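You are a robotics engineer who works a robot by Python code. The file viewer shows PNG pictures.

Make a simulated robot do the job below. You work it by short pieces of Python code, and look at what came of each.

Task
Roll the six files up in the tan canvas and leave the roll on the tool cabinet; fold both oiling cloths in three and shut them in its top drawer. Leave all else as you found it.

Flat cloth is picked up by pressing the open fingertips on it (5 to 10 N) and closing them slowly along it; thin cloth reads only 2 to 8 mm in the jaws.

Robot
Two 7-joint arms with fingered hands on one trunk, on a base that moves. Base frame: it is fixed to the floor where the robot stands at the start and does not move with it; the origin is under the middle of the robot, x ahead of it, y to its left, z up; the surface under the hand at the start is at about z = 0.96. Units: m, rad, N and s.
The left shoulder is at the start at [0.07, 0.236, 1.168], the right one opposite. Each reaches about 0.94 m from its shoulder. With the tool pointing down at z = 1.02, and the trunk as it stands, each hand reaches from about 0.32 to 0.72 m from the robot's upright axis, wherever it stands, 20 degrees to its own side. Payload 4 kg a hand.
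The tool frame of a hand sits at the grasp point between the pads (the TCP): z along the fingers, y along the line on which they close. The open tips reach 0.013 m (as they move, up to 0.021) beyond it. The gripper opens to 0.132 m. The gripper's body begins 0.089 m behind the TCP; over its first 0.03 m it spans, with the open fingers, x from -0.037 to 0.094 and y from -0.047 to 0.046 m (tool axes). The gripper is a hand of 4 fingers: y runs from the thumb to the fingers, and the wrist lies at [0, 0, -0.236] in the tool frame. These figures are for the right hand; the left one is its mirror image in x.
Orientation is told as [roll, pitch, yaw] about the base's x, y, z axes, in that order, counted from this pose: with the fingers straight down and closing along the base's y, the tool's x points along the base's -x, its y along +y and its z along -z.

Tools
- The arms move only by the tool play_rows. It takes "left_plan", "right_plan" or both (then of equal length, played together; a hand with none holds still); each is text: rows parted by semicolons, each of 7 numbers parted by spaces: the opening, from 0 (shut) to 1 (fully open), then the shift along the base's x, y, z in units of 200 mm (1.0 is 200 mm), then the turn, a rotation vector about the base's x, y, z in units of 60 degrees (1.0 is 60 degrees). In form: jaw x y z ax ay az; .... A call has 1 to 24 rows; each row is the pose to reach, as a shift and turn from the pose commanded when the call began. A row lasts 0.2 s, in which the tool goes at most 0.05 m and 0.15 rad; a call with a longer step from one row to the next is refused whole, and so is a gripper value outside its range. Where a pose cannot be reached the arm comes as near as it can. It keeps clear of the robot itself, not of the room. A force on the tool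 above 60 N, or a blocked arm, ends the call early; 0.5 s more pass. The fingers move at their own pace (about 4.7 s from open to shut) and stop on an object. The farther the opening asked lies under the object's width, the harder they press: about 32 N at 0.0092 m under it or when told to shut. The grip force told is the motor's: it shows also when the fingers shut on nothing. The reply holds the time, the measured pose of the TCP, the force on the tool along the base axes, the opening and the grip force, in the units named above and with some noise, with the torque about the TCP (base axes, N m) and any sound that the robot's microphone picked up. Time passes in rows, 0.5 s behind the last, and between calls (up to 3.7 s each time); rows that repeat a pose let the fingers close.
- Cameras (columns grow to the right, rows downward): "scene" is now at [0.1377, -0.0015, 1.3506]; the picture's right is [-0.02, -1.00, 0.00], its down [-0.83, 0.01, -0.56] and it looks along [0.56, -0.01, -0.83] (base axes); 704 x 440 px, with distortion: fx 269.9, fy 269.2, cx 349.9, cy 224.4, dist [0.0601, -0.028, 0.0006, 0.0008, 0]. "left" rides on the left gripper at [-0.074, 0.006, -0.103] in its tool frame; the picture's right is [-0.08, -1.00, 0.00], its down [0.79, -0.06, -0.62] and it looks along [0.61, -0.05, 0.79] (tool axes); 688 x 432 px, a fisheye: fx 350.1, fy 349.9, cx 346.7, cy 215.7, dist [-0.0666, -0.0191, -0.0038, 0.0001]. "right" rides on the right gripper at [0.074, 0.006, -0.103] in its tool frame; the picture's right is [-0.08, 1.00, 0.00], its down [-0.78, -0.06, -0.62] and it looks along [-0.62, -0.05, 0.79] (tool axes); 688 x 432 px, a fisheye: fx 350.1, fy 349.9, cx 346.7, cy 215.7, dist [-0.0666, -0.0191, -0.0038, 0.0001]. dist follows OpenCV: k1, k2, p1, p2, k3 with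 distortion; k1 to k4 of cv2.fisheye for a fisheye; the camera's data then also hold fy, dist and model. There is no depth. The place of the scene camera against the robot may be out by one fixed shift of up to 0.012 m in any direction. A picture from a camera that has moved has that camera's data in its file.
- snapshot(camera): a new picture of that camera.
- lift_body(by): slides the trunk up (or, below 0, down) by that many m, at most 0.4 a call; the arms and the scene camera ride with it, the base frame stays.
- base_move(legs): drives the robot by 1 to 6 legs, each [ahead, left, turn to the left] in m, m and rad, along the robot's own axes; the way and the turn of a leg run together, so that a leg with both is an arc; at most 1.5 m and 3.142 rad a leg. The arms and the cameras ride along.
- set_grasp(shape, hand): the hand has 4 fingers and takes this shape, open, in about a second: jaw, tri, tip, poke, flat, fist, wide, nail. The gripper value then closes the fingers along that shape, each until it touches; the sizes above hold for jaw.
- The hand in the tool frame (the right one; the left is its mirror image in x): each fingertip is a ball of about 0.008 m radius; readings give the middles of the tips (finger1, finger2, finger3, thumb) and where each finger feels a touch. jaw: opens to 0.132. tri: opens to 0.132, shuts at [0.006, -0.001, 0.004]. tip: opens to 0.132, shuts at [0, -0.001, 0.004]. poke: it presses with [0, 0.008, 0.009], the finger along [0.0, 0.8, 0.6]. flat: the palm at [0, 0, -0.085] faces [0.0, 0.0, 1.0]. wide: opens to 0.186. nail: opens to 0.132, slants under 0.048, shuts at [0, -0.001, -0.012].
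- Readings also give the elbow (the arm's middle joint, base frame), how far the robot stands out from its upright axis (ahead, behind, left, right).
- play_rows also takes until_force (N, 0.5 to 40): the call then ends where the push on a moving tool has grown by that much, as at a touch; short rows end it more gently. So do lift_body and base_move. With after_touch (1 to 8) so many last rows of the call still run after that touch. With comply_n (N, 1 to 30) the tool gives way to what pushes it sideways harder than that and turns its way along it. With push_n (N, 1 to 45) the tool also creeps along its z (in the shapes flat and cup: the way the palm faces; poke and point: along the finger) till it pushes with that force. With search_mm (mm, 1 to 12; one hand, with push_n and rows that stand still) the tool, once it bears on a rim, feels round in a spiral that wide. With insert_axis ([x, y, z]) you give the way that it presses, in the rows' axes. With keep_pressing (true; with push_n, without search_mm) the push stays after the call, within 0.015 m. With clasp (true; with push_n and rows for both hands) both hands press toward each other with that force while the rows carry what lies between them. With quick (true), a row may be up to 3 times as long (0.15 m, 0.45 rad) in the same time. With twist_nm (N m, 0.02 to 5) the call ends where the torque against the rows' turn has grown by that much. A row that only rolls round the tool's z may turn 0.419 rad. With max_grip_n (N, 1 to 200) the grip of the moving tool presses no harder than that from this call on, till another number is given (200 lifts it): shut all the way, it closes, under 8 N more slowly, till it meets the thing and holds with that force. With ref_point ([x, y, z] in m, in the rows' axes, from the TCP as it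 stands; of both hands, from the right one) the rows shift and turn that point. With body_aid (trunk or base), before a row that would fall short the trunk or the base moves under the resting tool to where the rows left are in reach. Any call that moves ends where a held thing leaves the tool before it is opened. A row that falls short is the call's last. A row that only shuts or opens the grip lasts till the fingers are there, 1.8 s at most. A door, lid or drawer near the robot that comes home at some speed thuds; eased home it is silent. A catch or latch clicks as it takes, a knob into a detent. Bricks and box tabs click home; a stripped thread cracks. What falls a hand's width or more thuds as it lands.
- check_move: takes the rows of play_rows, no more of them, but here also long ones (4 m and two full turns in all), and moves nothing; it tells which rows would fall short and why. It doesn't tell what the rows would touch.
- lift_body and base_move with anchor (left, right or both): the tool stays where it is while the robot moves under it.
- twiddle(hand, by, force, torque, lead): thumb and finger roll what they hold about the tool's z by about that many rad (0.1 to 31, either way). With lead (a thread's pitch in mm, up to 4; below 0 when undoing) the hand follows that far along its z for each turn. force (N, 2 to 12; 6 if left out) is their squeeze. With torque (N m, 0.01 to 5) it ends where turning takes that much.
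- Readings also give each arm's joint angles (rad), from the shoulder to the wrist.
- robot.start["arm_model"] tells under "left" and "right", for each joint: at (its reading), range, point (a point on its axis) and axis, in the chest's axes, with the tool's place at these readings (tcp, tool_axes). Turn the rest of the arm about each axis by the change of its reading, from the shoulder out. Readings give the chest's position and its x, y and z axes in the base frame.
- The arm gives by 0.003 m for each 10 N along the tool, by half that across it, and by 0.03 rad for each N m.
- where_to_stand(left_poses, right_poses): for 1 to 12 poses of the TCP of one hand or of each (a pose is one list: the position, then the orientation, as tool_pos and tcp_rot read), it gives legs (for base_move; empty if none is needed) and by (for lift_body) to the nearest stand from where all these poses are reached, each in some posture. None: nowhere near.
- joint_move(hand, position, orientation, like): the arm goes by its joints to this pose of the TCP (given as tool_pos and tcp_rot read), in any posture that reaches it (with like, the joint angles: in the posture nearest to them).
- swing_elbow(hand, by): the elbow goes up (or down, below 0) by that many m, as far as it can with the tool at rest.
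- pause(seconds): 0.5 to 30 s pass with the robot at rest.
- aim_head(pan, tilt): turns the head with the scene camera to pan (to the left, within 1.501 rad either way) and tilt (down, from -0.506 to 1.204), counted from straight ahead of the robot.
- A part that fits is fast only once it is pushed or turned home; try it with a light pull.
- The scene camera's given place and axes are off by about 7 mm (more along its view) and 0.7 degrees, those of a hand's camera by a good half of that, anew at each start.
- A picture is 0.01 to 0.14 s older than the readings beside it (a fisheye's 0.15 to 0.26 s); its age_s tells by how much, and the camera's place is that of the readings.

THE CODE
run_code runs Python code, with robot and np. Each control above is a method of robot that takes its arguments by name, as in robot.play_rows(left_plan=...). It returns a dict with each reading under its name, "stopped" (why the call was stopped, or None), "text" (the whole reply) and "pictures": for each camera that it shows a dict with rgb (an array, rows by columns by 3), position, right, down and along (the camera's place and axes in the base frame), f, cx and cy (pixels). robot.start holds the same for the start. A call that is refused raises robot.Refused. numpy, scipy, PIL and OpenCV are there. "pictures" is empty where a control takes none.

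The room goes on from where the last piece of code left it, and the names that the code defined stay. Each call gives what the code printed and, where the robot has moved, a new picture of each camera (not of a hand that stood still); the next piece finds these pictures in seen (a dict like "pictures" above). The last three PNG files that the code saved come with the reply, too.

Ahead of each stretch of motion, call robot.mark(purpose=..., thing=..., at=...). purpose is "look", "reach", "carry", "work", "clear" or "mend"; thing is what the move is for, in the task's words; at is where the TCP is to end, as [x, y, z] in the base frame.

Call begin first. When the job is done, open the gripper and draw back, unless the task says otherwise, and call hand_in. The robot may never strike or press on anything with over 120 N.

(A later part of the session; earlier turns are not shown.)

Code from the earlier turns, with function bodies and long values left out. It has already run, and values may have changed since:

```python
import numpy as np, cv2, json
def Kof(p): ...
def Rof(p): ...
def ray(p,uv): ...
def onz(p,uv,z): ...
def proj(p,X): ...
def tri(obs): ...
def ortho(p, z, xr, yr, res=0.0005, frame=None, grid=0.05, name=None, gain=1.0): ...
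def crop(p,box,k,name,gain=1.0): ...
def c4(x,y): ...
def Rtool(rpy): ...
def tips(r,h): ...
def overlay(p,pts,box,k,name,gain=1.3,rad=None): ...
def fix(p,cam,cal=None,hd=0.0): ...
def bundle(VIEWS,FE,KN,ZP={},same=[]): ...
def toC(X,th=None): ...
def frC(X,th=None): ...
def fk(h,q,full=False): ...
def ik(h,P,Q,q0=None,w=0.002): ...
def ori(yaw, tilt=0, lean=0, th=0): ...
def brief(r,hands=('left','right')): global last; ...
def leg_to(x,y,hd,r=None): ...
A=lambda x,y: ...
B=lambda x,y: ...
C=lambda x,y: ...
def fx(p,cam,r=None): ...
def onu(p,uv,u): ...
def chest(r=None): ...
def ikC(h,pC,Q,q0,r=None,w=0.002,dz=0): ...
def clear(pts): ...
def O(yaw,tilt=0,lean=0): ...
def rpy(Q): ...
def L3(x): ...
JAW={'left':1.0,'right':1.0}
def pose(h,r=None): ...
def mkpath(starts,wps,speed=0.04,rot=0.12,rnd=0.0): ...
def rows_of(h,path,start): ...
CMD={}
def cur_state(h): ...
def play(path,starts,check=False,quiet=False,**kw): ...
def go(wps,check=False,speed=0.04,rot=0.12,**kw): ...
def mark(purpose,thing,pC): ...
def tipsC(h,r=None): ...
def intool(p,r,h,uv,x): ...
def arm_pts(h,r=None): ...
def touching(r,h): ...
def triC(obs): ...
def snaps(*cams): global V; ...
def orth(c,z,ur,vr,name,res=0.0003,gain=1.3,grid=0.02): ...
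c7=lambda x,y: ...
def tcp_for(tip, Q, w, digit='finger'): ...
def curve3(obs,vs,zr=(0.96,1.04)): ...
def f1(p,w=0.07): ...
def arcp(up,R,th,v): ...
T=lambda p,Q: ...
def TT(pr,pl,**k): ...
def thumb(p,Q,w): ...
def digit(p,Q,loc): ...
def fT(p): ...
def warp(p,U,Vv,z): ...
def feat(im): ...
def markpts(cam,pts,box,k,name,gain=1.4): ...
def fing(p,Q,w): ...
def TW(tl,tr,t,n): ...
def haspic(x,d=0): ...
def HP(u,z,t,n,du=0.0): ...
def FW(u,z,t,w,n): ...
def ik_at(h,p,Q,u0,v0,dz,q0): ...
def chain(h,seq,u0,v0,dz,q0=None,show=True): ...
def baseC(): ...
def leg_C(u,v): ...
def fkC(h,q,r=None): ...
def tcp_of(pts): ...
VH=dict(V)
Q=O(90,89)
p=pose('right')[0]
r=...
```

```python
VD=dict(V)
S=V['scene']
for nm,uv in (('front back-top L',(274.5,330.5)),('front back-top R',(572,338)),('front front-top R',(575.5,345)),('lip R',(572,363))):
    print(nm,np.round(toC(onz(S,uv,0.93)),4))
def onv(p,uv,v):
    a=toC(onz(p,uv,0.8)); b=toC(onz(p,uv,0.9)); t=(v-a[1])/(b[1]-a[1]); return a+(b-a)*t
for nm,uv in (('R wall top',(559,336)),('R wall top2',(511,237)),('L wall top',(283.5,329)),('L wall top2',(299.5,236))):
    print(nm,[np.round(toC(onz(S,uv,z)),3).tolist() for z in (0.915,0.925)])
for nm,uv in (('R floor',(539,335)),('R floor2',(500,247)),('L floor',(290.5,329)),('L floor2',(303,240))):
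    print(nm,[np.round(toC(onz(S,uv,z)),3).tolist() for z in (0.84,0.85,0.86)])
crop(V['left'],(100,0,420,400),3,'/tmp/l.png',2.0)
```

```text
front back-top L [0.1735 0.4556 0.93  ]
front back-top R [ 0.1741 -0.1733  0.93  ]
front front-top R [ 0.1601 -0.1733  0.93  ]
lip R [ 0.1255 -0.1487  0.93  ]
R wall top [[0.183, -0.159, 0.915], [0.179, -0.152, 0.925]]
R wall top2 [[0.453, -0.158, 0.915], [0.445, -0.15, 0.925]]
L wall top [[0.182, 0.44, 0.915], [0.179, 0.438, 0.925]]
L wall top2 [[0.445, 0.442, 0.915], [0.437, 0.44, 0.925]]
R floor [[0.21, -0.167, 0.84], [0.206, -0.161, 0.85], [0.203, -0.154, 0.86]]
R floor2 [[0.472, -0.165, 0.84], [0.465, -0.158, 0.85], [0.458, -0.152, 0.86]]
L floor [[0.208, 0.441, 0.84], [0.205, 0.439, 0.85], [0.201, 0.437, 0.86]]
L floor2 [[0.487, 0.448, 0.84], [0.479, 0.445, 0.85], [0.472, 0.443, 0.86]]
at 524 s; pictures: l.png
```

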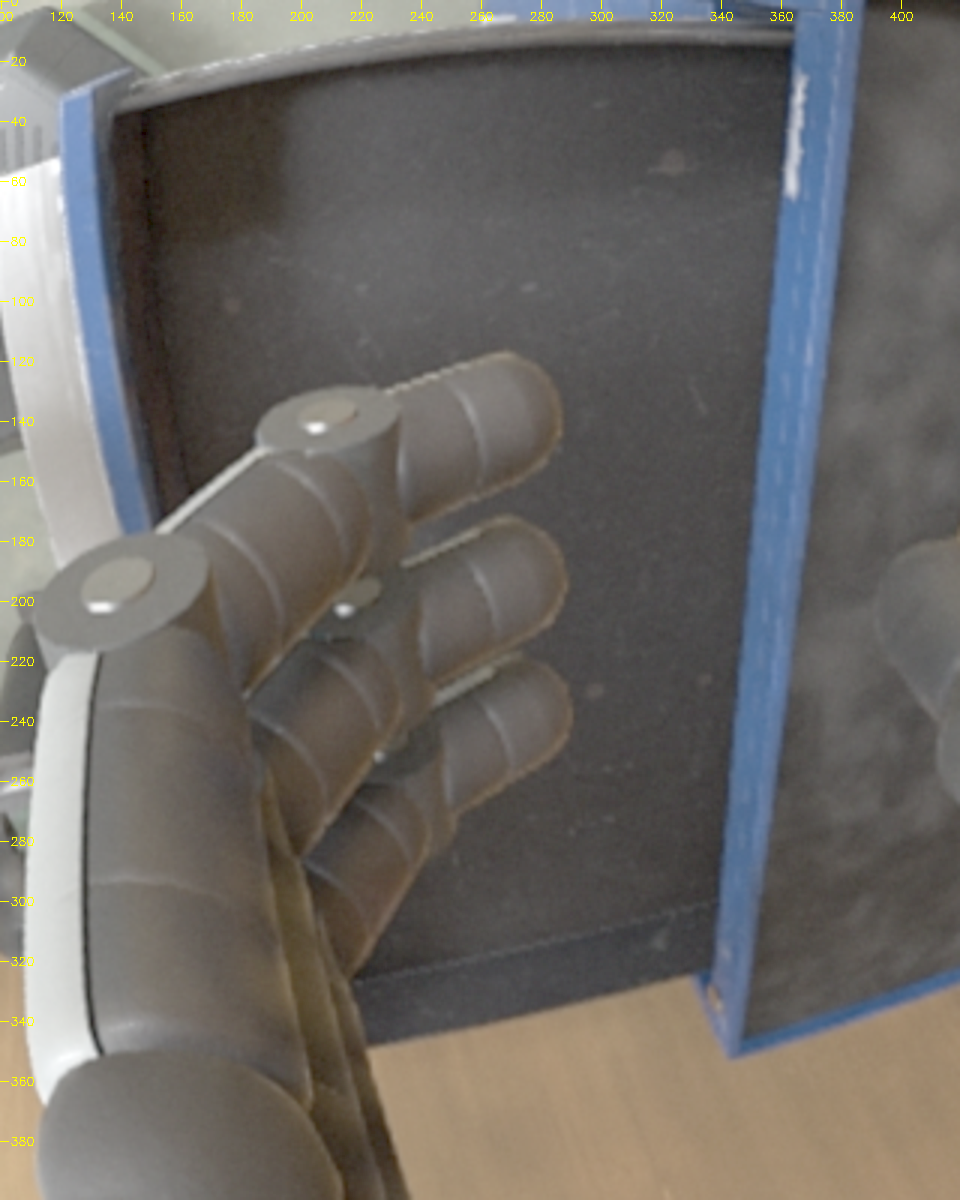

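```python
Lp=V['left']
print('spot1',triC([(S,(322.7,256.3)),(Lp,(323.5,53.5))]))
print('spot2',triC([(S,(427,267.5)),(Lp,(298,229.7))]))
print('spot3',triC([(S,(341,310.5)),(Lp,(177,101))]))
Rp=VH['right']; Sp=VH['scene']
print('red front BL',triC([(Sp,(306,56.5)),(Rp,(192.7,238.7))]))
print('red front BR',triC([(Sp,(395.5,58.7)),(Rp,(156.5,139.5))]))
print('pale front BL',triC([(Sp,(422.3,56.5)),(Rp,(144.7,104))]))
print('pale back BL',triC([(Sp,(420,54.5)),(Rp,(150,102.5))]))
crop(V['right'],(130,0,250,210),6,'/tmp/r.png',1.3)
```

```text
spot1 (array([0.4161, 0.3788, 0.8527]), [0.0013, 0.0013])
spot2 (array([0.3844, 0.0747, 0.8502]), [0.0022, 0.0022])
spot3 (array([0.2269, 0.3299, 0.8872]), [0.0177, 0.0177])
red front BL (array([0.781 , 0.4226, 1.2611]), [0.0021, 0.0021])
red front BR (array([0.7794, 0.1861, 1.2581]), [0.0029, 0.0029])
pale front BL (array([0.782 , 0.1153, 1.2629]), [0.0019, 0.0019])
pale back BL (array([0.7991, 0.1192, 1.2618]), [0.0024, 0.0024])
Traceback (most recent call last):
  File "code229", line 10, in <module>
    crop(V['right'],(130,0,250,210),6,'/tmp/r.png',1.3)
         ~^^^^^^^^^
KeyError: 'right'
at 524 s; pictures: none, as the robot has not moved
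```

```python
pr=pose('right')[0]
rel=[dict(right=(pr+[0,0,-0.002],O(90,89),0.045),n=1,jump=True)]
wR=[((0.098,0.07,0.920),89),((0.10,0.08,0.99),90),((0.26,0.15,1.10),100),((0.57,0.216,1.20),125)]
for wL in ([((0.33,0.41,1.205),26),((0.38,0.43,1.205),36),((0.50,0.45,1.205),70),((0.57,0.393,1.20),125)],
           [((0.33,0.42,1.20),26),((0.40,0.47,1.19),40),((0.53,0.50,1.18),80),((0.57,0.393,1.20),125)]):
    wps=[dict(left=(np.array(a[0]),O(90,a[1]),0.035),right=(np.array(b[0]),O(90,b[1]),0.045 if i<2 else 0.035)) for i,(a,b) in enumerate(zip(wL,wR))]
    c=go(wps,check=True,speed=0.045,rot=0.14)
```

```text
16 rows; right hand would fall short: row 5, 6, 7, 8, 9, 10, 11, 12, 13 (row 5: joint 5, 7 at its end (1 is at the shoulder); short by 0.043 m and 0.035 rad; another posture of the arm reaches the last pose; with body_aid the robot looks for a place from which the rows are in reach)
left fingertips at the last pose, as now bent (base frame): [[0.677, 0.258, 1.179], [0.671, 0.235, 1.179], [0.665, 0.213, 1.179], [0.638, 0.244, 1.226]]
right fingertips at the last pose, as now bent (base frame): [[0.604, 0.046, 1.192], [0.609, 0.068, 1.192], [0.616, 0.091, 1.193], [0.599, 0.071, 1.207]]
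16 rows; right hand would fall short: row 5, 6, 7, 8, 9, 10, 11, 12, 13 (row 5: joint 5, 7 at its end (1 is at the shoulder); short by 0.043 m and 0.035 rad; another posture of the arm reaches the last pose; with body_aid the robot looks for a place from which the rows are in reach)
left fingertips at the last pose, as now bent (base frame): [[0.677, 0.258, 1.179], [0.671, 0.235, 1.179], [0.665, 0.213, 1.179], [0.638, 0.244, 1.226]]
right fingertips at the last pose, as now bent (base frame): [[0.604, 0.046, 1.192], [0.609, 0.068, 1.192], [0.616, 0.091, 1.193], [0.599, 0.071, 1.207]]
at 524 s; pictures: scene
```

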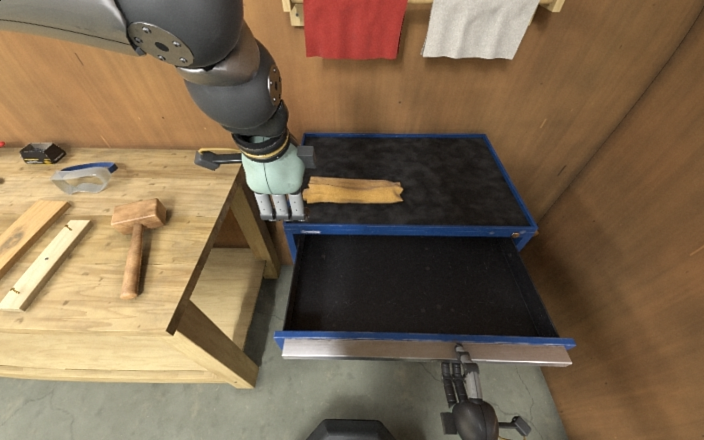

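```python
wL=[((0.33,0.41,1.205),26),((0.36,0.42,1.205),32),((0.42,0.44,1.205),45),((0.51,0.45,1.205),78),((0.57,0.393,1.20),125)]
for wR in ([((0.098,0.065,0.920),88),((0.10,0.03,0.985),78),((0.26,0.03,1.06),78),((0.46,0.10,1.15),100),((0.57,0.216,1.20),125)],
           [((0.098,0.065,0.920),88),((0.11,0.05,0.985),72),((0.26,0.07,1.06),70),((0.46,0.13,1.15),92),((0.57,0.216,1.20),125)]):
    wps=[dict(left=(np.array(a[0]),O(90,a[1]),0.035),right=(np.array(b[0]),O(90,b[1]),0.045 if i<2 else 0.035)) for i,(a,b) in enumerate(zip(wL,wR))]
    c=go(wps,check=True,speed=0.045,rot=0.14)
```

```text
19 rows; every row is in reach
left fingertips at the last pose, as now bent (base frame): [[0.677, 0.258, 1.179], [0.671, 0.235, 1.179], [0.665, 0.213, 1.179], [0.638, 0.244, 1.226]]
right fingertips at the last pose, as now bent (base frame): [[0.604, 0.046, 1.192], [0.609, 0.068, 1.192], [0.616, 0.091, 1.193], [0.599, 0.071, 1.207]]
19 rows; right hand would fall short: row 4, 5, 6, 7, 8, 9, 10, 11, 12, 13 (row 4: joint 5, 7 at its end (1 is at the shoulder); short by 0.043 m and 0.017 rad; another posture of the arm reaches the last pose; with body_aid the robot looks for a place from which the rows are in reach)
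left fingertips at the last pose, as now bent (base frame): [[0.677, 0.258, 1.179], [0.671, 0.235, 1.179], [0.665, 0.213, 1.179], [0.638, 0.244, 1.226]]
right fingertips at the last pose, as now bent (base frame): [[0.604, 0.046, 1.192], [0.609, 0.068, 1.192], [0.616, 0.091, 1.193], [0.599, 0.071, 1.207]]
at 524 s; pictures: scene
```

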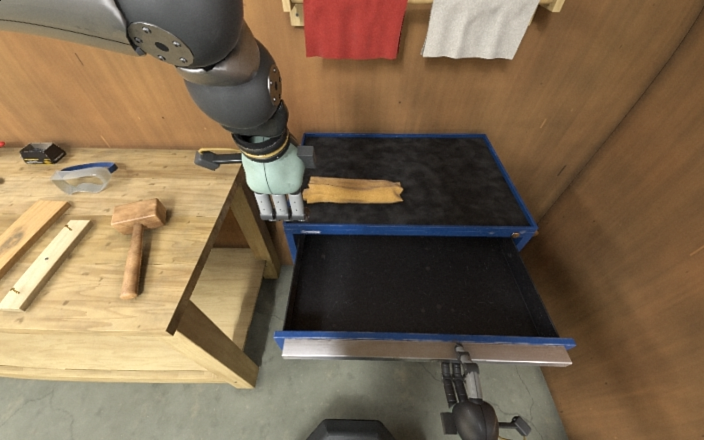

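```python
CMD.clear()
pr=pose('right')[0]
wR=[((0.092,0.062,0.922),87),((0.10,0.03,0.995),78),((0.26,0.03,1.065),78),((0.46,0.10,1.15),100),((0.57,0.216,1.20),125)]
mark('clear','top drawer',np.array([0.105,0.068,0.919]))
r=go([dict(right=(pr+[-0.002,0,-0.002],O(90,89),0.042),n=1,jump=True),dict(right=(np.array([0.105,0.068,0.919]),O(90,88),0.045),n=2)])
print(np.round(tipsC('right'),3))
wps=[dict(left=(np.array(a[0]),O(90,a[1]),0.035),right=(np.array(b[0]),O(90,b[1]),0.045 if i<2 else 0.035)) for i,(a,b) in enumerate(zip(wL,wR))]
c=go(wps,check=True,speed=0.045,rot=0.14)
if 'every row is in reach' in c['text'] and tipsC('right')[:,0].max()<0.118:
    mark('reach','red oiling cloth',wps[-1]['right'][0])
    r=go(wps,speed=0.045,rot=0.14)
snaps('scene','left','right')
print(np.round(arm_pts('left'),2)); print(np.round(arm_pts('right'),2))
```

```text
t 525.1 stopped: None base [-0.1015, 0.3173, -0.248] chest z 1.3494
  right C [0.1024 0.0689 0.9158] rot [-1.517, 0.0, 1.328] F [-0.3  0.5  0.7] w 0.0288 gf 0.0 q [-0.635, 0.693, -1.049, 1.962, 1.278, 0.358, -2.777]
   > right joints allow a turn about the tool's z of: [5.934, -0.175]
   > stops so far: 1, the hardest at 90 N
[[0.106 0.046 0.894]
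 [0.106 0.069 0.894]
 [0.107 0.092 0.895]
 [0.106 0.069 0.939]]
19 rows; right hand would fall short: row 6, 7 (row 6: joint 4, 5, 7 at its end (1 is at the shoulder); short by 0.033 m and 0.0 rad; another posture of the arm reaches the last pose; with body_aid the robot looks for a place from which the rows are in reach)
left fingertips at the last pose, as now bent (base frame): [[0.676, 0.258, 1.18], [0.67, 0.235, 1.18], [0.665, 0.213, 1.18], [0.637, 0.244, 1.226]]
right fingertips at the last pose, as now bent (base frame): [[0.616, 0.043, 1.178], [0.621, 0.065, 1.178], [0.627, 0.088, 1.178], [0.59, 0.073, 1.222]]
[[-0.11  0.44  1.35]
 [-0.11  0.52  1.35]
 [-0.05  0.57  1.42]
 [ 0.12  0.66  1.57]
 [ 0.17  0.4   1.49]
 [ 0.22  0.4   1.43]
 [ 0.24  0.4   1.38]]
[[-0.11  0.12  1.35]
 [-0.11  0.05  1.35]
 [-0.16 -0.02  1.29]
 [-0.26 -0.15  1.11]
 [-0.21  0.08  0.96]
 [-0.14  0.07  0.93]
 [-0.08  0.07  0.93]]
at 525 s; pictures: scene, right
```

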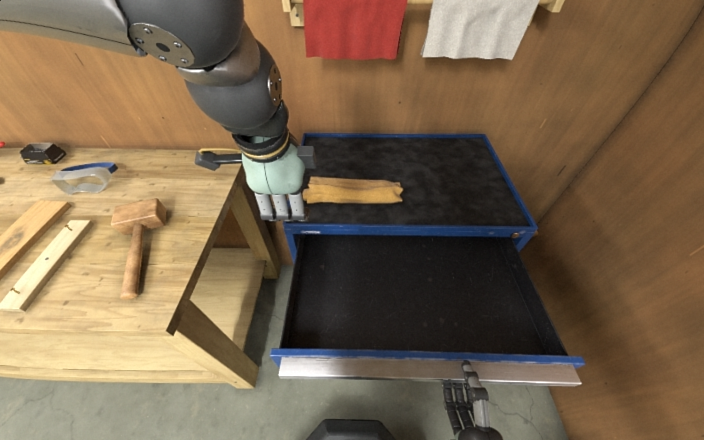

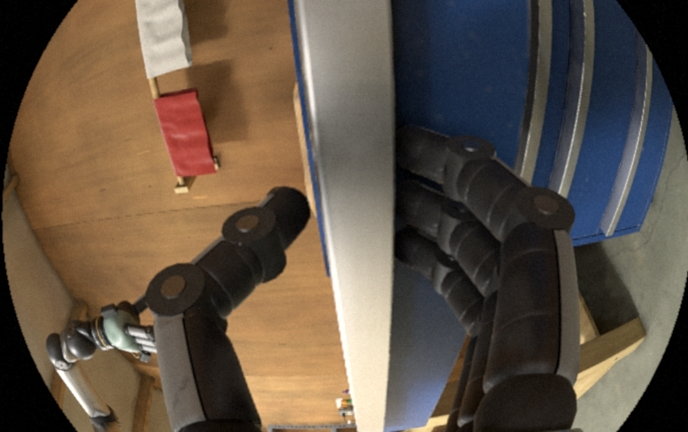

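```python
S=V['scene']
crop(S,(260,330,600,440),4,'/tmp/s.png',1.3)
crop(V['right'],(200,60,600,330),3,'/tmp/r.png',1.8)
for nm,uv in (('front back-top L',(272,348)),('lip L',(279,377)),('lip R',(581,383))):
    print(nm,np.round(toC(onz(S,uv,0.927)),4))
print(JAW, last['right_grip_width'])
```

```text
front back-top L [0.139  0.4543 0.927 ]
lip L [0.0865 0.4293 0.927 ]
lip R [ 0.0909 -0.1507  0.927 ]
{'left': 0.30303030303030304, 'right': 0.3409090909090909} 0.0288
at 525 s; pictures: s.png, r.png
```

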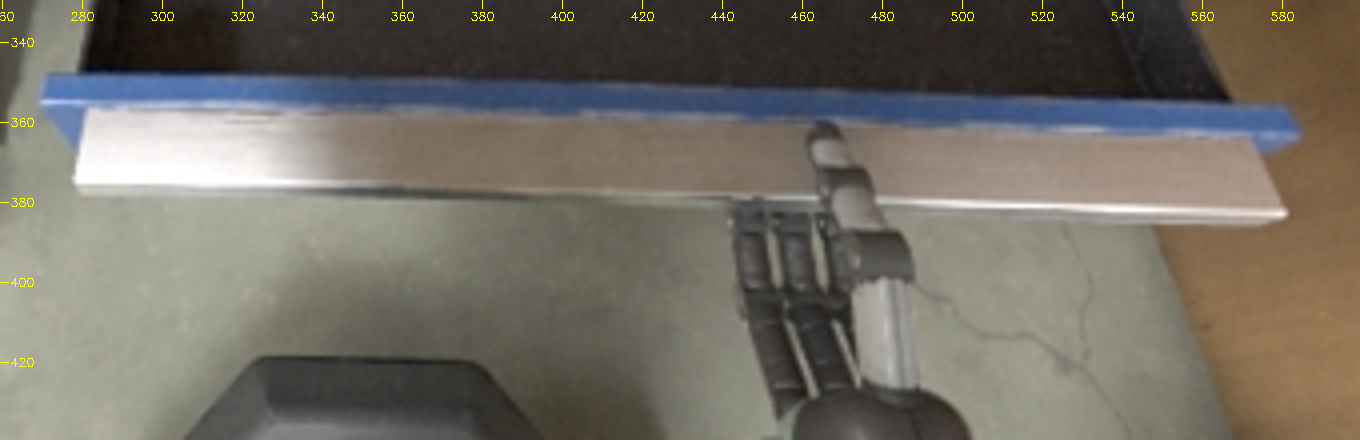

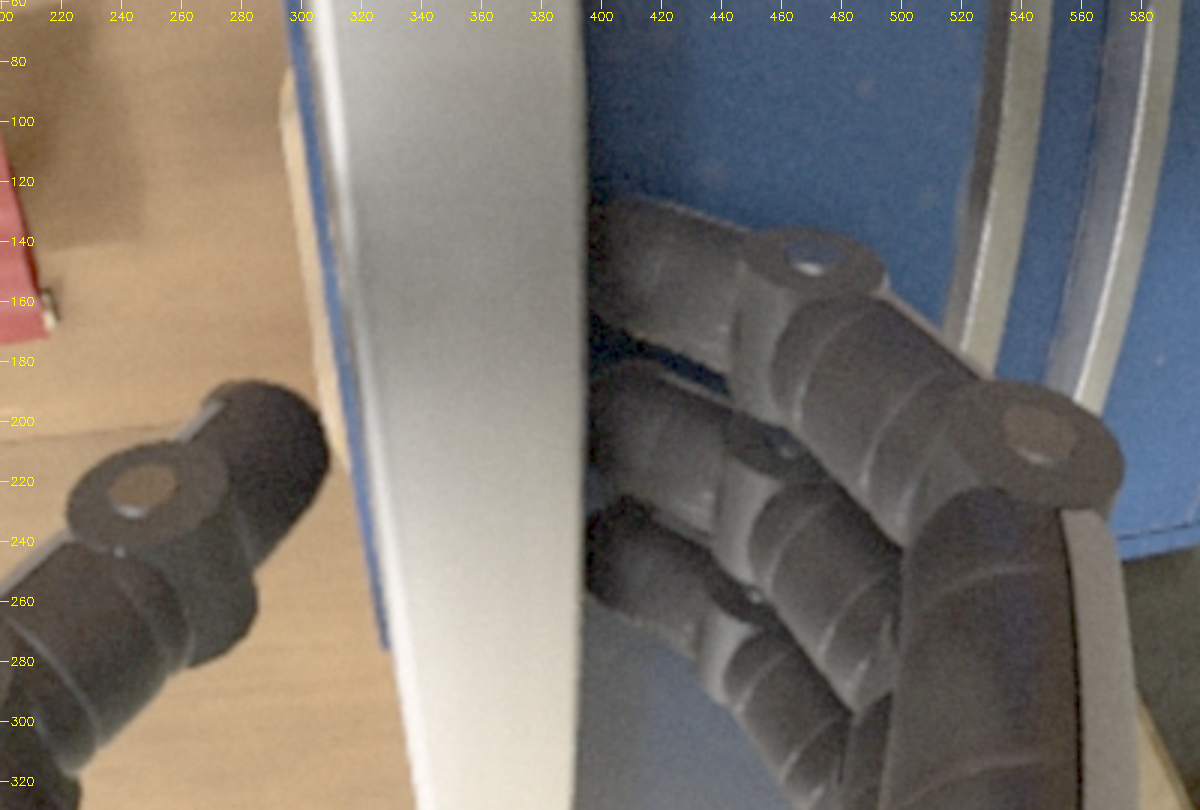

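```python
snaps('right')
crop(V['right'],(200,60,600,330),2,'/tmp/r.png',1.8)
CMD.clear()
wR=[((0.066,0.066,0.917),(90,88)),((0.066,0.05,0.995),(70,82)),((0.26,0.07,1.075),(58,84)),((0.46,0.13,1.15),(76,102)),((0.57,0.216,1.20),(90,125))]
pl=pose('left')[0]
wL=[(tuple(pl),22),((0.34,0.415,1.205),28),((0.42,0.44,1.205),45),((0.51,0.45,1.205),78),((0.57,0.393,1.20),125)]
wps=[dict(left=(np.array(a[0]),O(90,a[1]),0.035),right=(np.array(b[0]),O(*b[1]),0.045 if i<2 else 0.035)) for i,(a,b) in enumerate(zip(wL,wR))]
wps[0]['n']=3
c=go(wps,check=True,speed=0.045,rot=0.14)
st_={h:cur_state(h) for h in ('left','right')}
pth=mkpath(st_,wps,0.045,0.14)
print(type(pth))
try:
    print([np.round(x['right'][0],3).tolist() for x in pth][:10])
except Exception as e:
    print(e); print([np.round(x[0],3).tolist() for x in pth['right']][:10])
```

```text
22 rows; every row is in reach
left fingertips at the last pose, as now bent (base frame): [[0.676, 0.258, 1.18], [0.67, 0.235, 1.18], [0.665, 0.213, 1.18], [0.637, 0.244, 1.226]]
right fingertips at the last pose, as now bent (base frame): [[0.619, 0.041, 1.179], [0.625, 0.064, 1.179], [0.631, 0.086, 1.18], [0.59, 0.072, 1.228]]
<class 'dict'>
string indices must be integers, not 'str'
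[[0.09, 0.068, 0.916], [0.078, 0.067, 0.917], [0.066, 0.066, 0.917], [0.066, 0.061, 0.943], [0.066, 0.055, 0.969], [0.066, 0.05, 0.995], [0.105, 0.054, 1.011], [0.144, 0.058, 1.027], [0.182, 0.062, 1.043], [0.221, 0.066, 1.059]]
at 525 s; pictures: scene, r.png
```

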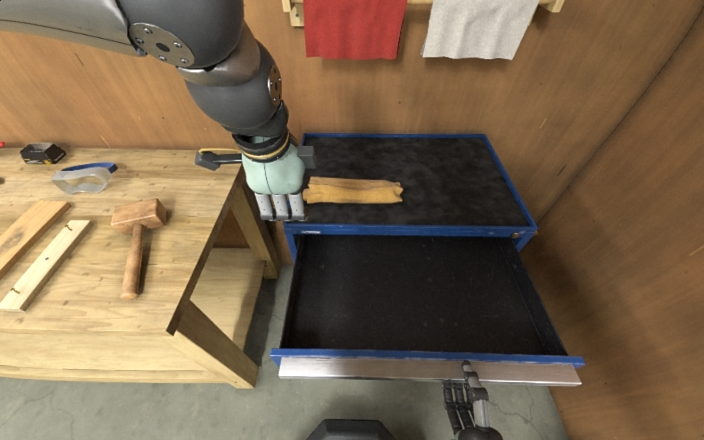

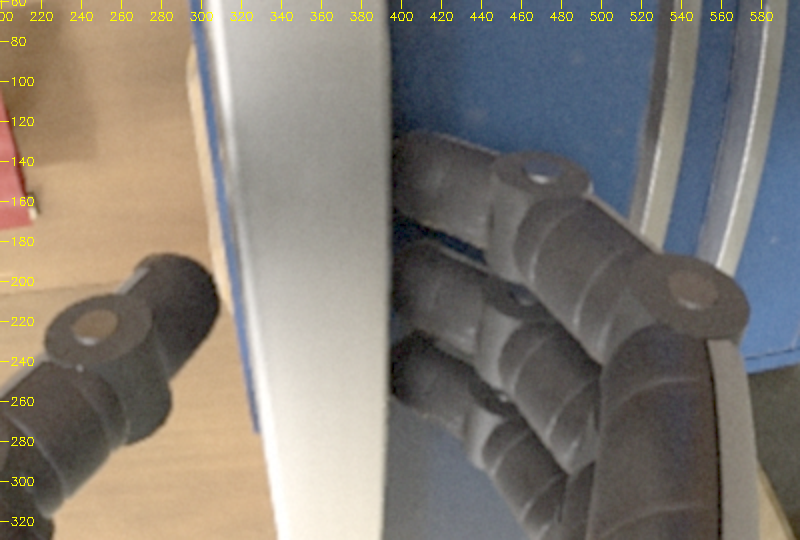

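```python
pr=pose('right')[0]
mark('clear','top drawer',np.array([0.066,0.066,0.915]))
r=go([dict(right=(pr+[0,0,-0.003],O(90,87),0.048),n=4),dict(right=(np.array([0.066,0.066,0.915]),O(90,87),0.048),n=3)])
snaps('scene')
lipu=None
print(np.round(tipsC('right'),3))
crop(V['scene'],(260,330,600,440),3,'/tmp/s.png',1.3)
```

```text
t 527.2 stopped: None base [-0.1014, 0.3173, -0.248] chest z 1.3495
  right C [0.0656 0.0663 0.915 ] rot [-1.513, 0.0, 1.319] F [-0.   0.5  1.1] w 0.0487 gf 0.1 q [-0.77, 0.654, -0.97, 1.95, 1.251, 0.459, -2.77]
   > right joints allow a turn about the tool's z of: [5.934, -0.175]
   > stops so far: 1, the hardest at 90 N
[[0.068 0.043 0.884]
 [0.069 0.067 0.883]
 [0.068 0.089 0.882]
 [0.071 0.066 0.949]]
at 527 s; pictures: scene, right, s.png
```

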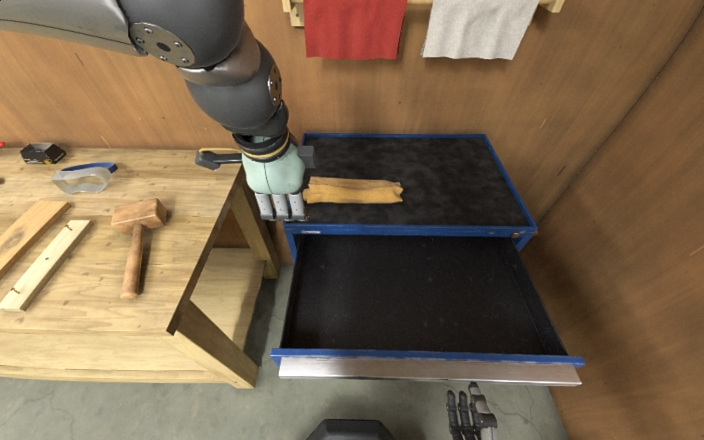

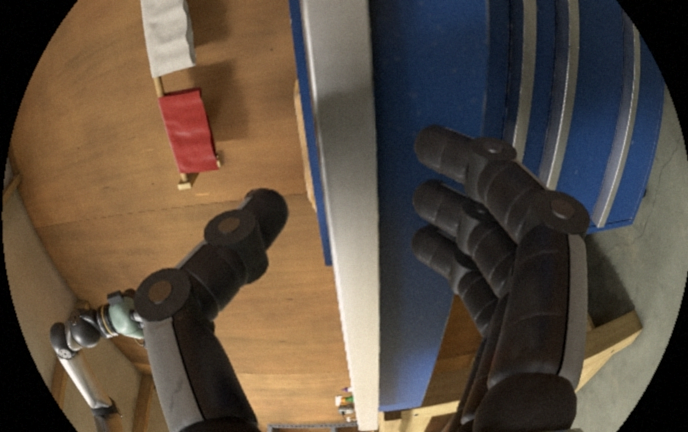

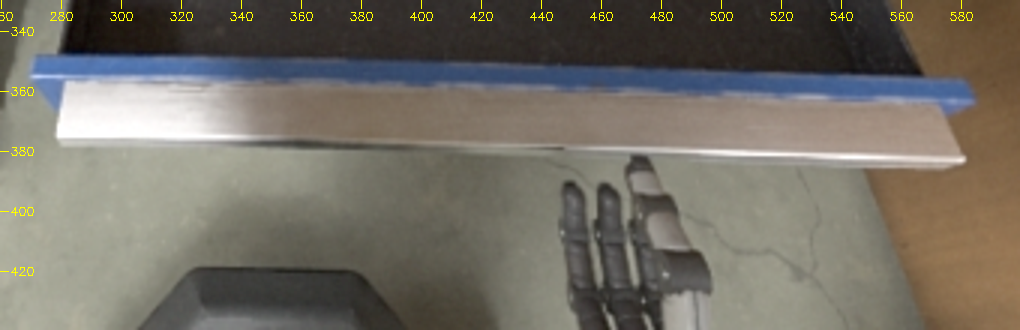

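```python
wR=[((0.066,0.05,0.995),(70,82)),((0.26,0.07,1.075),(58,84)),((0.46,0.13,1.15),(76,102)),((0.57,0.216,1.20),(90,125))]
wL=[((0.34,0.415,1.205),28),((0.42,0.44,1.205),45),((0.51,0.45,1.205),78),((0.57,0.393,1.20),125)]
wps=[dict(left=(np.array(a[0]),O(90,a[1]),0.035),right=(np.array(b[0]),O(*b[1]),0.045 if i<1 else 0.035)) for i,(a,b) in enumerate(zip(wL,wR))]
c=go(wps,check=True,speed=0.045,rot=0.14)
if 'every row is in reach' in c['text']:
    mark('reach','red oiling cloth',wps[-1]['right'][0])
    r=go(wps,speed=0.045,rot=0.14)
print(np.round(arm_pts('left'),2)); print(np.round(arm_pts('right'),2))
```

```text
19 rows; every row is in reach
left fingertips at the last pose, as now bent (base frame): [[0.676, 0.258, 1.179], [0.67, 0.235, 1.179], [0.665, 0.213, 1.179], [0.637, 0.244, 1.226]]
right fingertips at the last pose, as now bent (base frame): [[0.621, 0.041, 1.177], [0.626, 0.063, 1.177], [0.633, 0.085, 1.176], [0.589, 0.073, 1.229]]
t 535.0 stopped: None base [-0.1014, 0.3173, -0.248] chest z 1.35
  left C [0.5717 0.3939 1.1984] rot [-2.187, 0.002, 1.323] F [0.1 0.3 0.9] w 0.035 gf 0.1 q [0.75, 0.297, -1.29, 1.237, 1.232, -0.017, -2.525]
  right C [0.5699 0.2165 1.1993] rot [-2.18, -0.005, 1.316] F [-0.5  0.6  0.7] w 0.036 gf 0.0 q [0.52, 0.084, -0.827, 1.292, 0.883, 0.274, -2.841]
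   > left joints allow a turn about the tool's z of: [0.524, -5.061]
   > right joints allow a turn about the tool's z of: [2.094, -0.524]
   > stops so far: 1, the hardest at 90 N
[[-0.11  0.45  1.35]
 [-0.11  0.52  1.35]
 [-0.04  0.55  1.28]
 [ 0.13  0.59  1.11]
 [ 0.31  0.39  1.02]
 [ 0.38  0.39  1.06]
 [ 0.42  0.39  1.1 ]]
[[-0.11  0.12  1.35]
 [-0.11  0.05  1.35]
 [-0.05  0.04  1.26]
 [ 0.09  0.04  1.06]
 [ 0.3   0.22  1.04]
 [ 0.37  0.22  1.07]
 [ 0.42  0.22  1.1 ]]
at 535 s; pictures: scene, right, left
```

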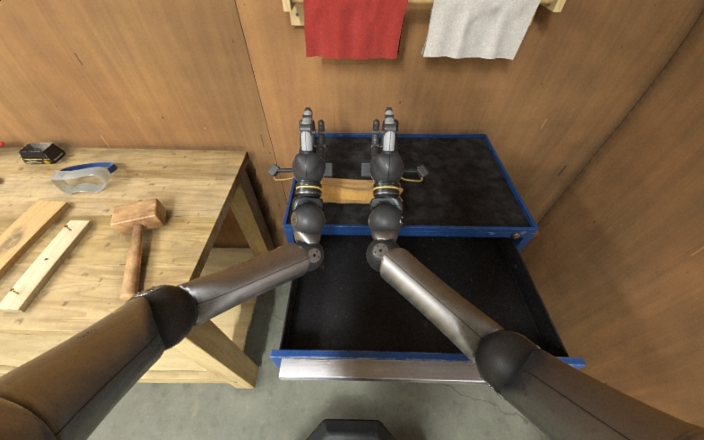

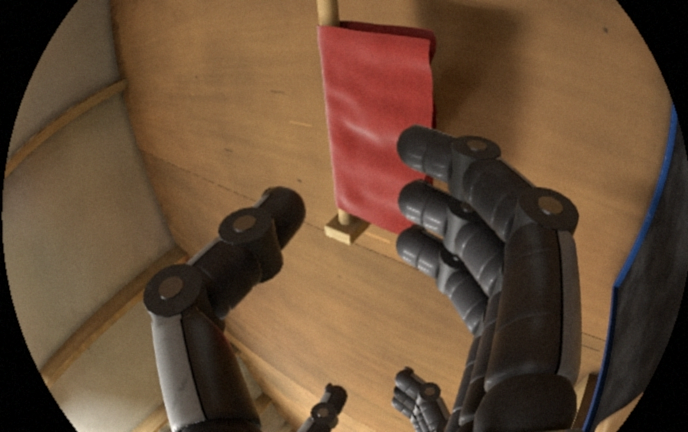

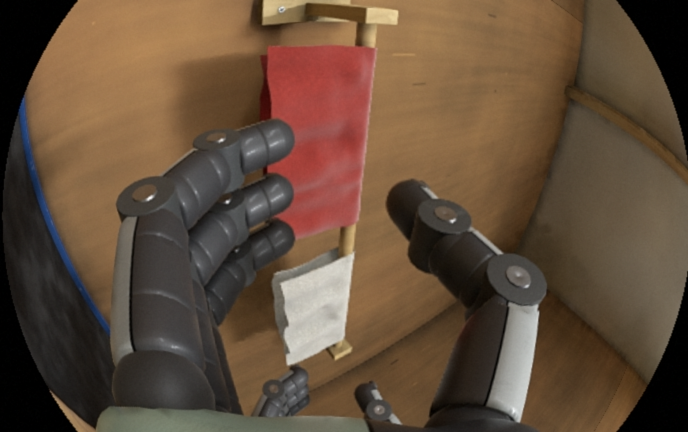

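```python
snaps('scene','left','right'); VR0=dict(V)
wps=[dict(left=(np.array([0.585,0.393,1.235]),O(90,125),0.035),right=(np.array([0.585,0.216,1.235]),O(90,125),0.035),n=2)]
mark('reach','red oiling cloth',np.array([0.715,0.216,1.235]))
r=go(wps)
lo=min(arm_pts('left')[4][2],arm_pts('right')[4][2]); print(lo)
if lo>1.045:
    r=robot.base_move(legs=[leg_C(-0.047,0.29)]); brief(r); CMD.clear()
print(baseC())
snaps('scene','left','right'); VR1=dict(V)
crop(V['left'],(150,0,500,432),3,'/tmp/l.png',1.2)
crop(V['right'],(190,0,540,432),3,'/tmp/r.png',1.4)
crop(V['scene'],(240,0,620,140),4,'/tmp/s.png',1.1)
```

```text
t 536.5 stopped: None base [-0.1014, 0.3173, -0.248] chest z 1.35
  left C [0.5862 0.3933 1.2336] rot [-2.185, 0.004, 1.323] F [-0.1  0.3  0.8] w 0.035 gf 0.1 q [0.801, 0.311, -1.267, 1.281, 1.18, -0.068, -2.553]
  right C [0.5842 0.2164 1.2342] rot [-2.18, -0.005, 1.316] F [-0.3  0.3  0.7] w 0.036 gf 0.0 q [0.572, 0.091, -0.819, 1.323, 0.852, 0.206, -2.866]
   > left joints allow a turn about the tool's z of: [0.524, -4.887]
   > right joints allow a turn about the tool's z of: [2.094, -0.524]
   > stops so far: 1, the hardest at 90 N
1.050198109482428
t 538.5 stopped: None base [0.0239, 0.2945, -0.254] chest z 1.3501
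  left C [0.7147 0.3979 1.2341] rot [-2.187, 0.003, 1.319] F [-0.5  0.5  1.1] w 0.035 gf 0.0 q [0.803, 0.312, -1.267, 1.283, 1.18, -0.068, -2.553]
  right C [0.7122 0.2206 1.2341] rot [-2.18, -0.005, 1.31] F [-0.4  0.8  0.5] w 0.036 gf 0.0 q [0.572, 0.091, -0.819, 1.323, 0.852, 0.206, -2.866]
   > stops so far: 1, the hardest at 90 N
(np.float64(-0.04972088345963894), np.float64(0.29125468880001404), np.float64(-0.003940175215125685))
at 539 s; pictures: scene, right, left, l.png, r.png, s.png
```

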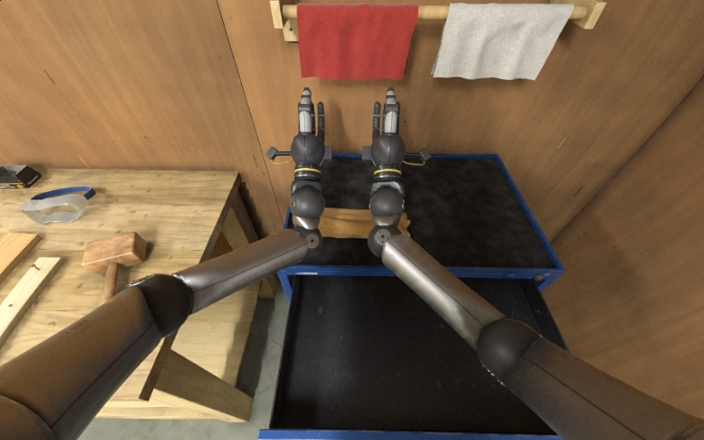

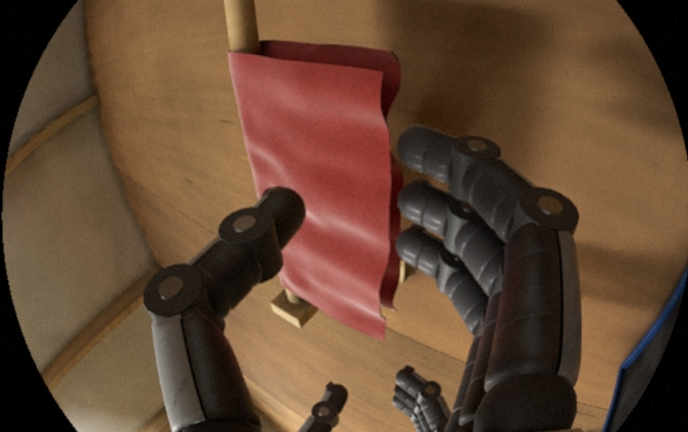

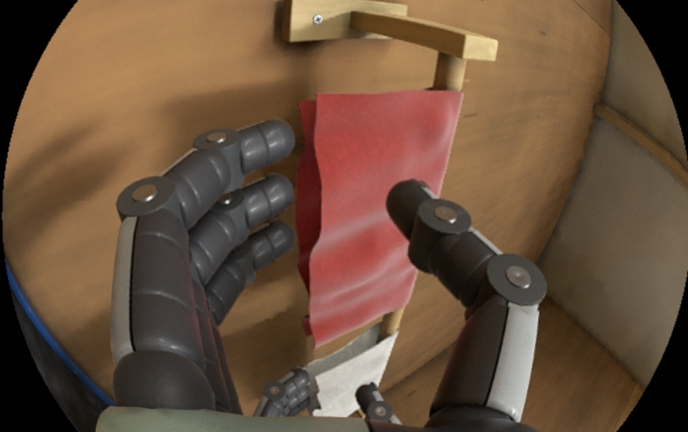

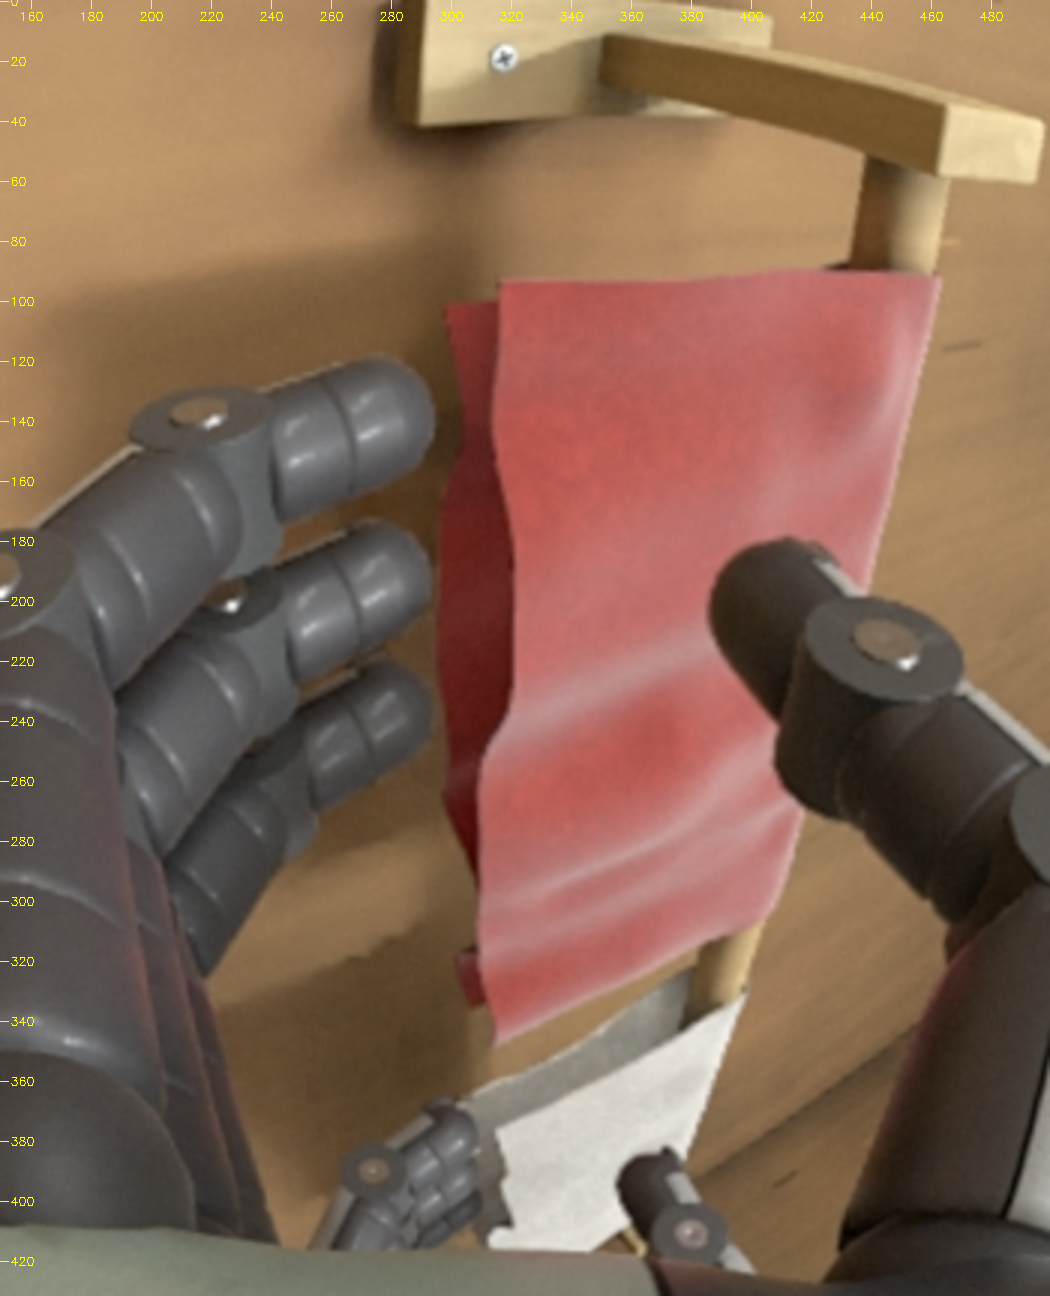

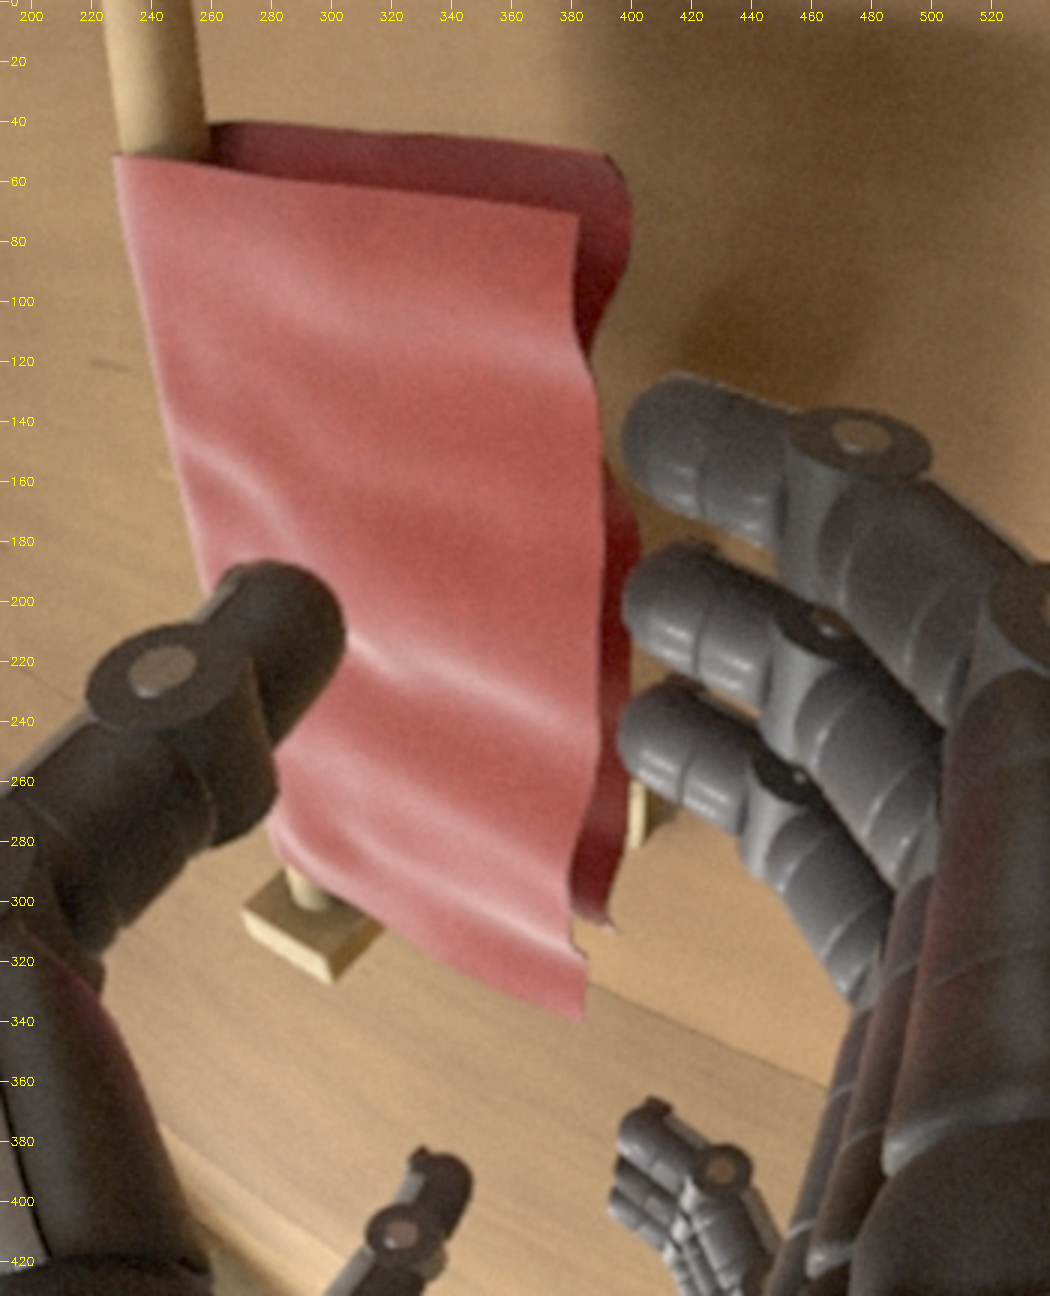

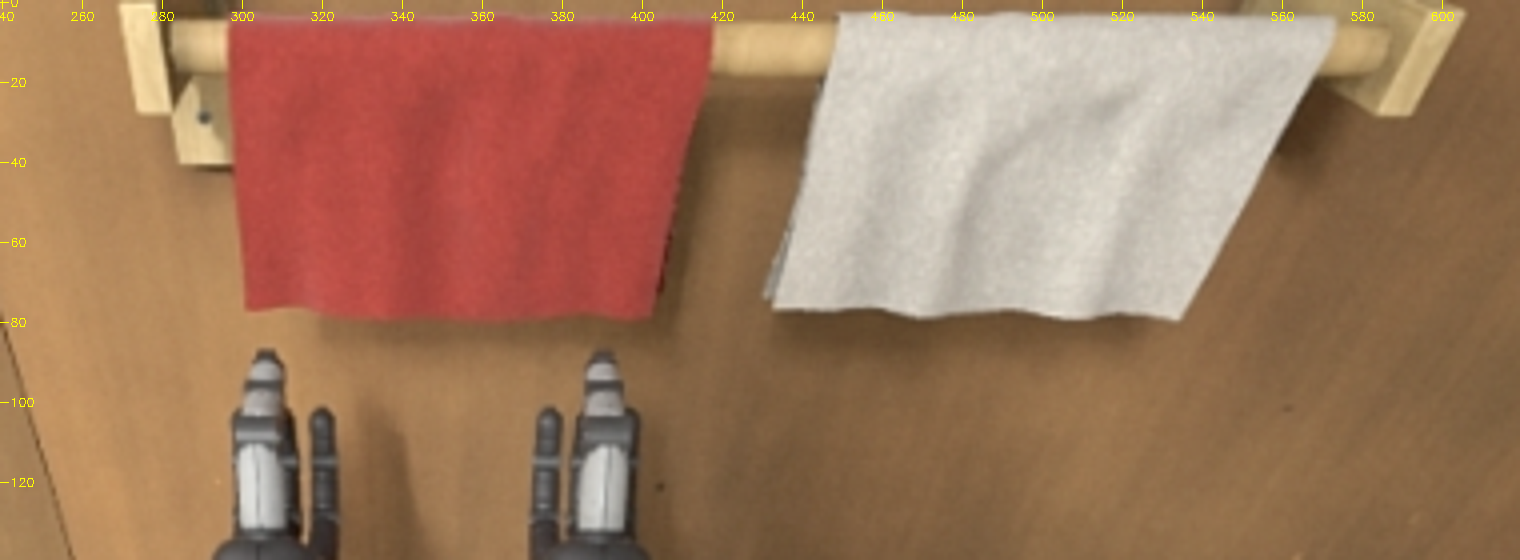

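```python
S,Lp,Rp=V['scene'],V['left'],V['right']
print('front BL',triC([(S,(301,77.3)),(Lp,(316.5,93)),(Rp,(384,340))]))
print('front BL h',triC([(Lp,(316.5,93)),(Rp,(384,340))]))
print('front BR',triC([(S,(402.5,79)),(Lp,(315.5,347)),(Rp,(382.5,71))]))
print('front BR h',triC([(Lp,(315.5,347)),(Rp,(382.5,71))]))
print('back BL',triC([(Lp,(298,102)),(Rp,(394,310))]))
print('back BR',triC([(Lp,(306,335)),(Rp,(392,51))]))
print('top L',triC([(S,(296.5,8)),(Lp,(463,91))]))
print('top R',triC([(S,(417.5,8)),(Rp,(227,51))]))
def edge_pts(p,ys,xr,kind):
    im=p['rgb'].astype(float); out=[]
    for y in ys:
        row=im[y-1:y+2,xr[0]:xr[1]].mean(0)
        out.append(row)
    return out
fl=[(316.5,93),(314.5,120),(314.5,140),(317,160),(320,180),(321,200),(320.5,230),(312,252),(309,280),(309.5,310),(312,330),(315.5,347)]
bl=[(298,102),(302,125),(304,145),(297,165),(295.5,200),(297,240),(298,265),(308,290),(302,318),(306,335)]
fr=[(382.5,71),(381,90),(381,110),(388,130),(391,160),(390,200),(389,250),(380,290),(382,315),(384,340)]
br=[(392,51),(399,62),(399,80),(393,100),(386,118),(392,155),(402,175),(402,185),(399,220),(399,260),(394,295),(394,310)]
for nm,p,pts in (('front L',Lp,fl),('back L',Lp,bl),('front R',Rp,fr),('back R',Rp,br)):
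    print(nm,[np.round(toC(onz(p,uv,1.260))[:2],3).tolist() for uv in pts])
fs=[(301,77.3),(316,76.3),(325,78.5),(340,79.5),(360,79.5),(380,78.5),(385,77.7),(395,79),(402.5,79)]
print('front S',[np.round(toC(onz(S,uv,1.260))[:2],3).tolist() for uv in fs])
```

```text
front BL (array([0.7792, 0.4198, 1.2594]), [0.0029, 0.0023, 0.0024])
front BL h (array([0.7775, 0.4182, 1.2574]), [0.0012, 0.0012])
front BR (array([0.7757, 0.1837, 1.2599]), [0.0013, 0.0033, 0.004])
front BR h (array([0.7748, 0.1842, 1.2589]), [0.0036, 0.0036])
back BL (array([0.8038, 0.4043, 1.2619]), [0.0006, 0.0006])
back BR (array([0.7943, 0.177 , 1.262 ]), [0.0021, 0.0021])
top L (array([0.779 , 0.4103, 1.3885]), [0.0018, 0.0018])
top R (array([0.783 , 0.1741, 1.3889]), [0.0008, 0.0008])
front L [[0.779, 0.417], [0.78, 0.402], [0.779, 0.39], [0.776, 0.379], [0.771, 0.368], [0.769, 0.356], [0.768, 0.334], [0.778, 0.307], [0.781, 0.275], [0.78, 0.238], [0.776, 0.212], [0.77, 0.19]]
back L [[0.799, 0.406], [0.793, 0.394], [0.79, 0.382], [0.799, 0.364], [0.8, 0.336], [0.799, 0.302], [0.798, 0.276], [0.783, 0.261], [0.793, 0.21], [0.787, 0.189]]
front R [[0.784, 0.186], [0.782, 0.196], [0.781, 0.207], [0.788, 0.222], [0.791, 0.243], [0.79, 0.271], [0.789, 0.314], [0.777, 0.346], [0.78, 0.383], [0.785, 0.43]]
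back R [[0.795, 0.177], [0.803, 0.185], [0.802, 0.196], [0.795, 0.206], [0.786, 0.214], [0.792, 0.24], [0.806, 0.261], [0.806, 0.269], [0.803, 0.297], [0.806, 0.339], [0.8, 0.377], [0.801, 0.4]]
front S [[0.784, 0.422], [0.791, 0.387], [0.779, 0.365], [0.775, 0.329], [0.775, 0.283], [0.781, 0.235], [0.786, 0.223], [0.779, 0.2], [0.779, 0.183]]
at 539 s; pictures: none, as the robot has not moved
```

```python
def RW(fl,fr,t,w,n=None):
    Q=O(90,t)
    d=dict(left=(tcp_for(np.array(fl),Q,w,'finger'),Q,w),right=(tcp_for(np.array(fr),Q,w,'finger'),Q,w))
    if n: d['n']=n
    return d
wps=[RW((0.775,0.399,1.228),(0.778,0.203,1.228),129,0.035,3),RW((0.788,0.399,1.245),(0.791,0.201,1.245),130,0.035,3)]
c=go(wps,check=True)
mark('reach','red oiling cloth',wps[-1]['right'][0])
r=go(wps)
snaps('scene','left','right'); VR2=dict(V)
for h in ('left','right'): print(np.round(tipsC(h),4))
crop(V['left'],(150,0,500,432),3,'/tmp/l.png',1.2)
crop(V['right'],(190,0,540,432),3,'/tmp/r.png',1.4)
```

```text
6 rows; every row is in reach
left fingertips at the last pose, as now bent (base frame): [[0.867, 0.214, 1.246], [0.862, 0.192, 1.245], [0.857, 0.169, 1.245], [0.828, 0.2, 1.285]]
right fingertips at the last pose, as now bent (base frame): [[0.81, -0.023, 1.246], [0.816, -0.001, 1.245], [0.821, 0.021, 1.246], [0.782, 0.008, 1.284]]
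t 540.3 stopped: None base [0.0238, 0.2945, -0.254] chest z 1.3501
  left C [0.7674 0.3989 1.2617] rot [-2.27, 0.004, 1.318] F [-0.1  0.2  0.8] w 0.035 gf 0.0 q [0.897, 0.169, -1.194, 0.942, 1.129, 0.075, -2.396]
  right C [0.7704 0.2007 1.2615] rot [-2.271, 0.002, 1.321] F [-0.4  0.8  0.5] w 0.036 gf 0.1 q [0.737, 0.021, -0.738, 1.009, 0.805, 0.377, -2.726]
   > left joints allow a turn about the tool's z of: [0.873, -4.538]
   > right joints allow a turn about the tool's z of: [2.443, -1.222]
   > stops so far: 1, the hardest at 90 N
[[0.7873 0.4219 1.2454]
 [0.7872 0.3977 1.2454]
 [0.7877 0.3755 1.2456]
 [0.753  0.3983 1.2842]]
[[0.7897 0.1777 1.2458]
 [0.7911 0.2012 1.245 ]
 [0.7905 0.2236 1.2453]
 [0.7554 0.201  1.283 ]]
at 540 s; pictures: scene, right, left, l.png, r.png
```

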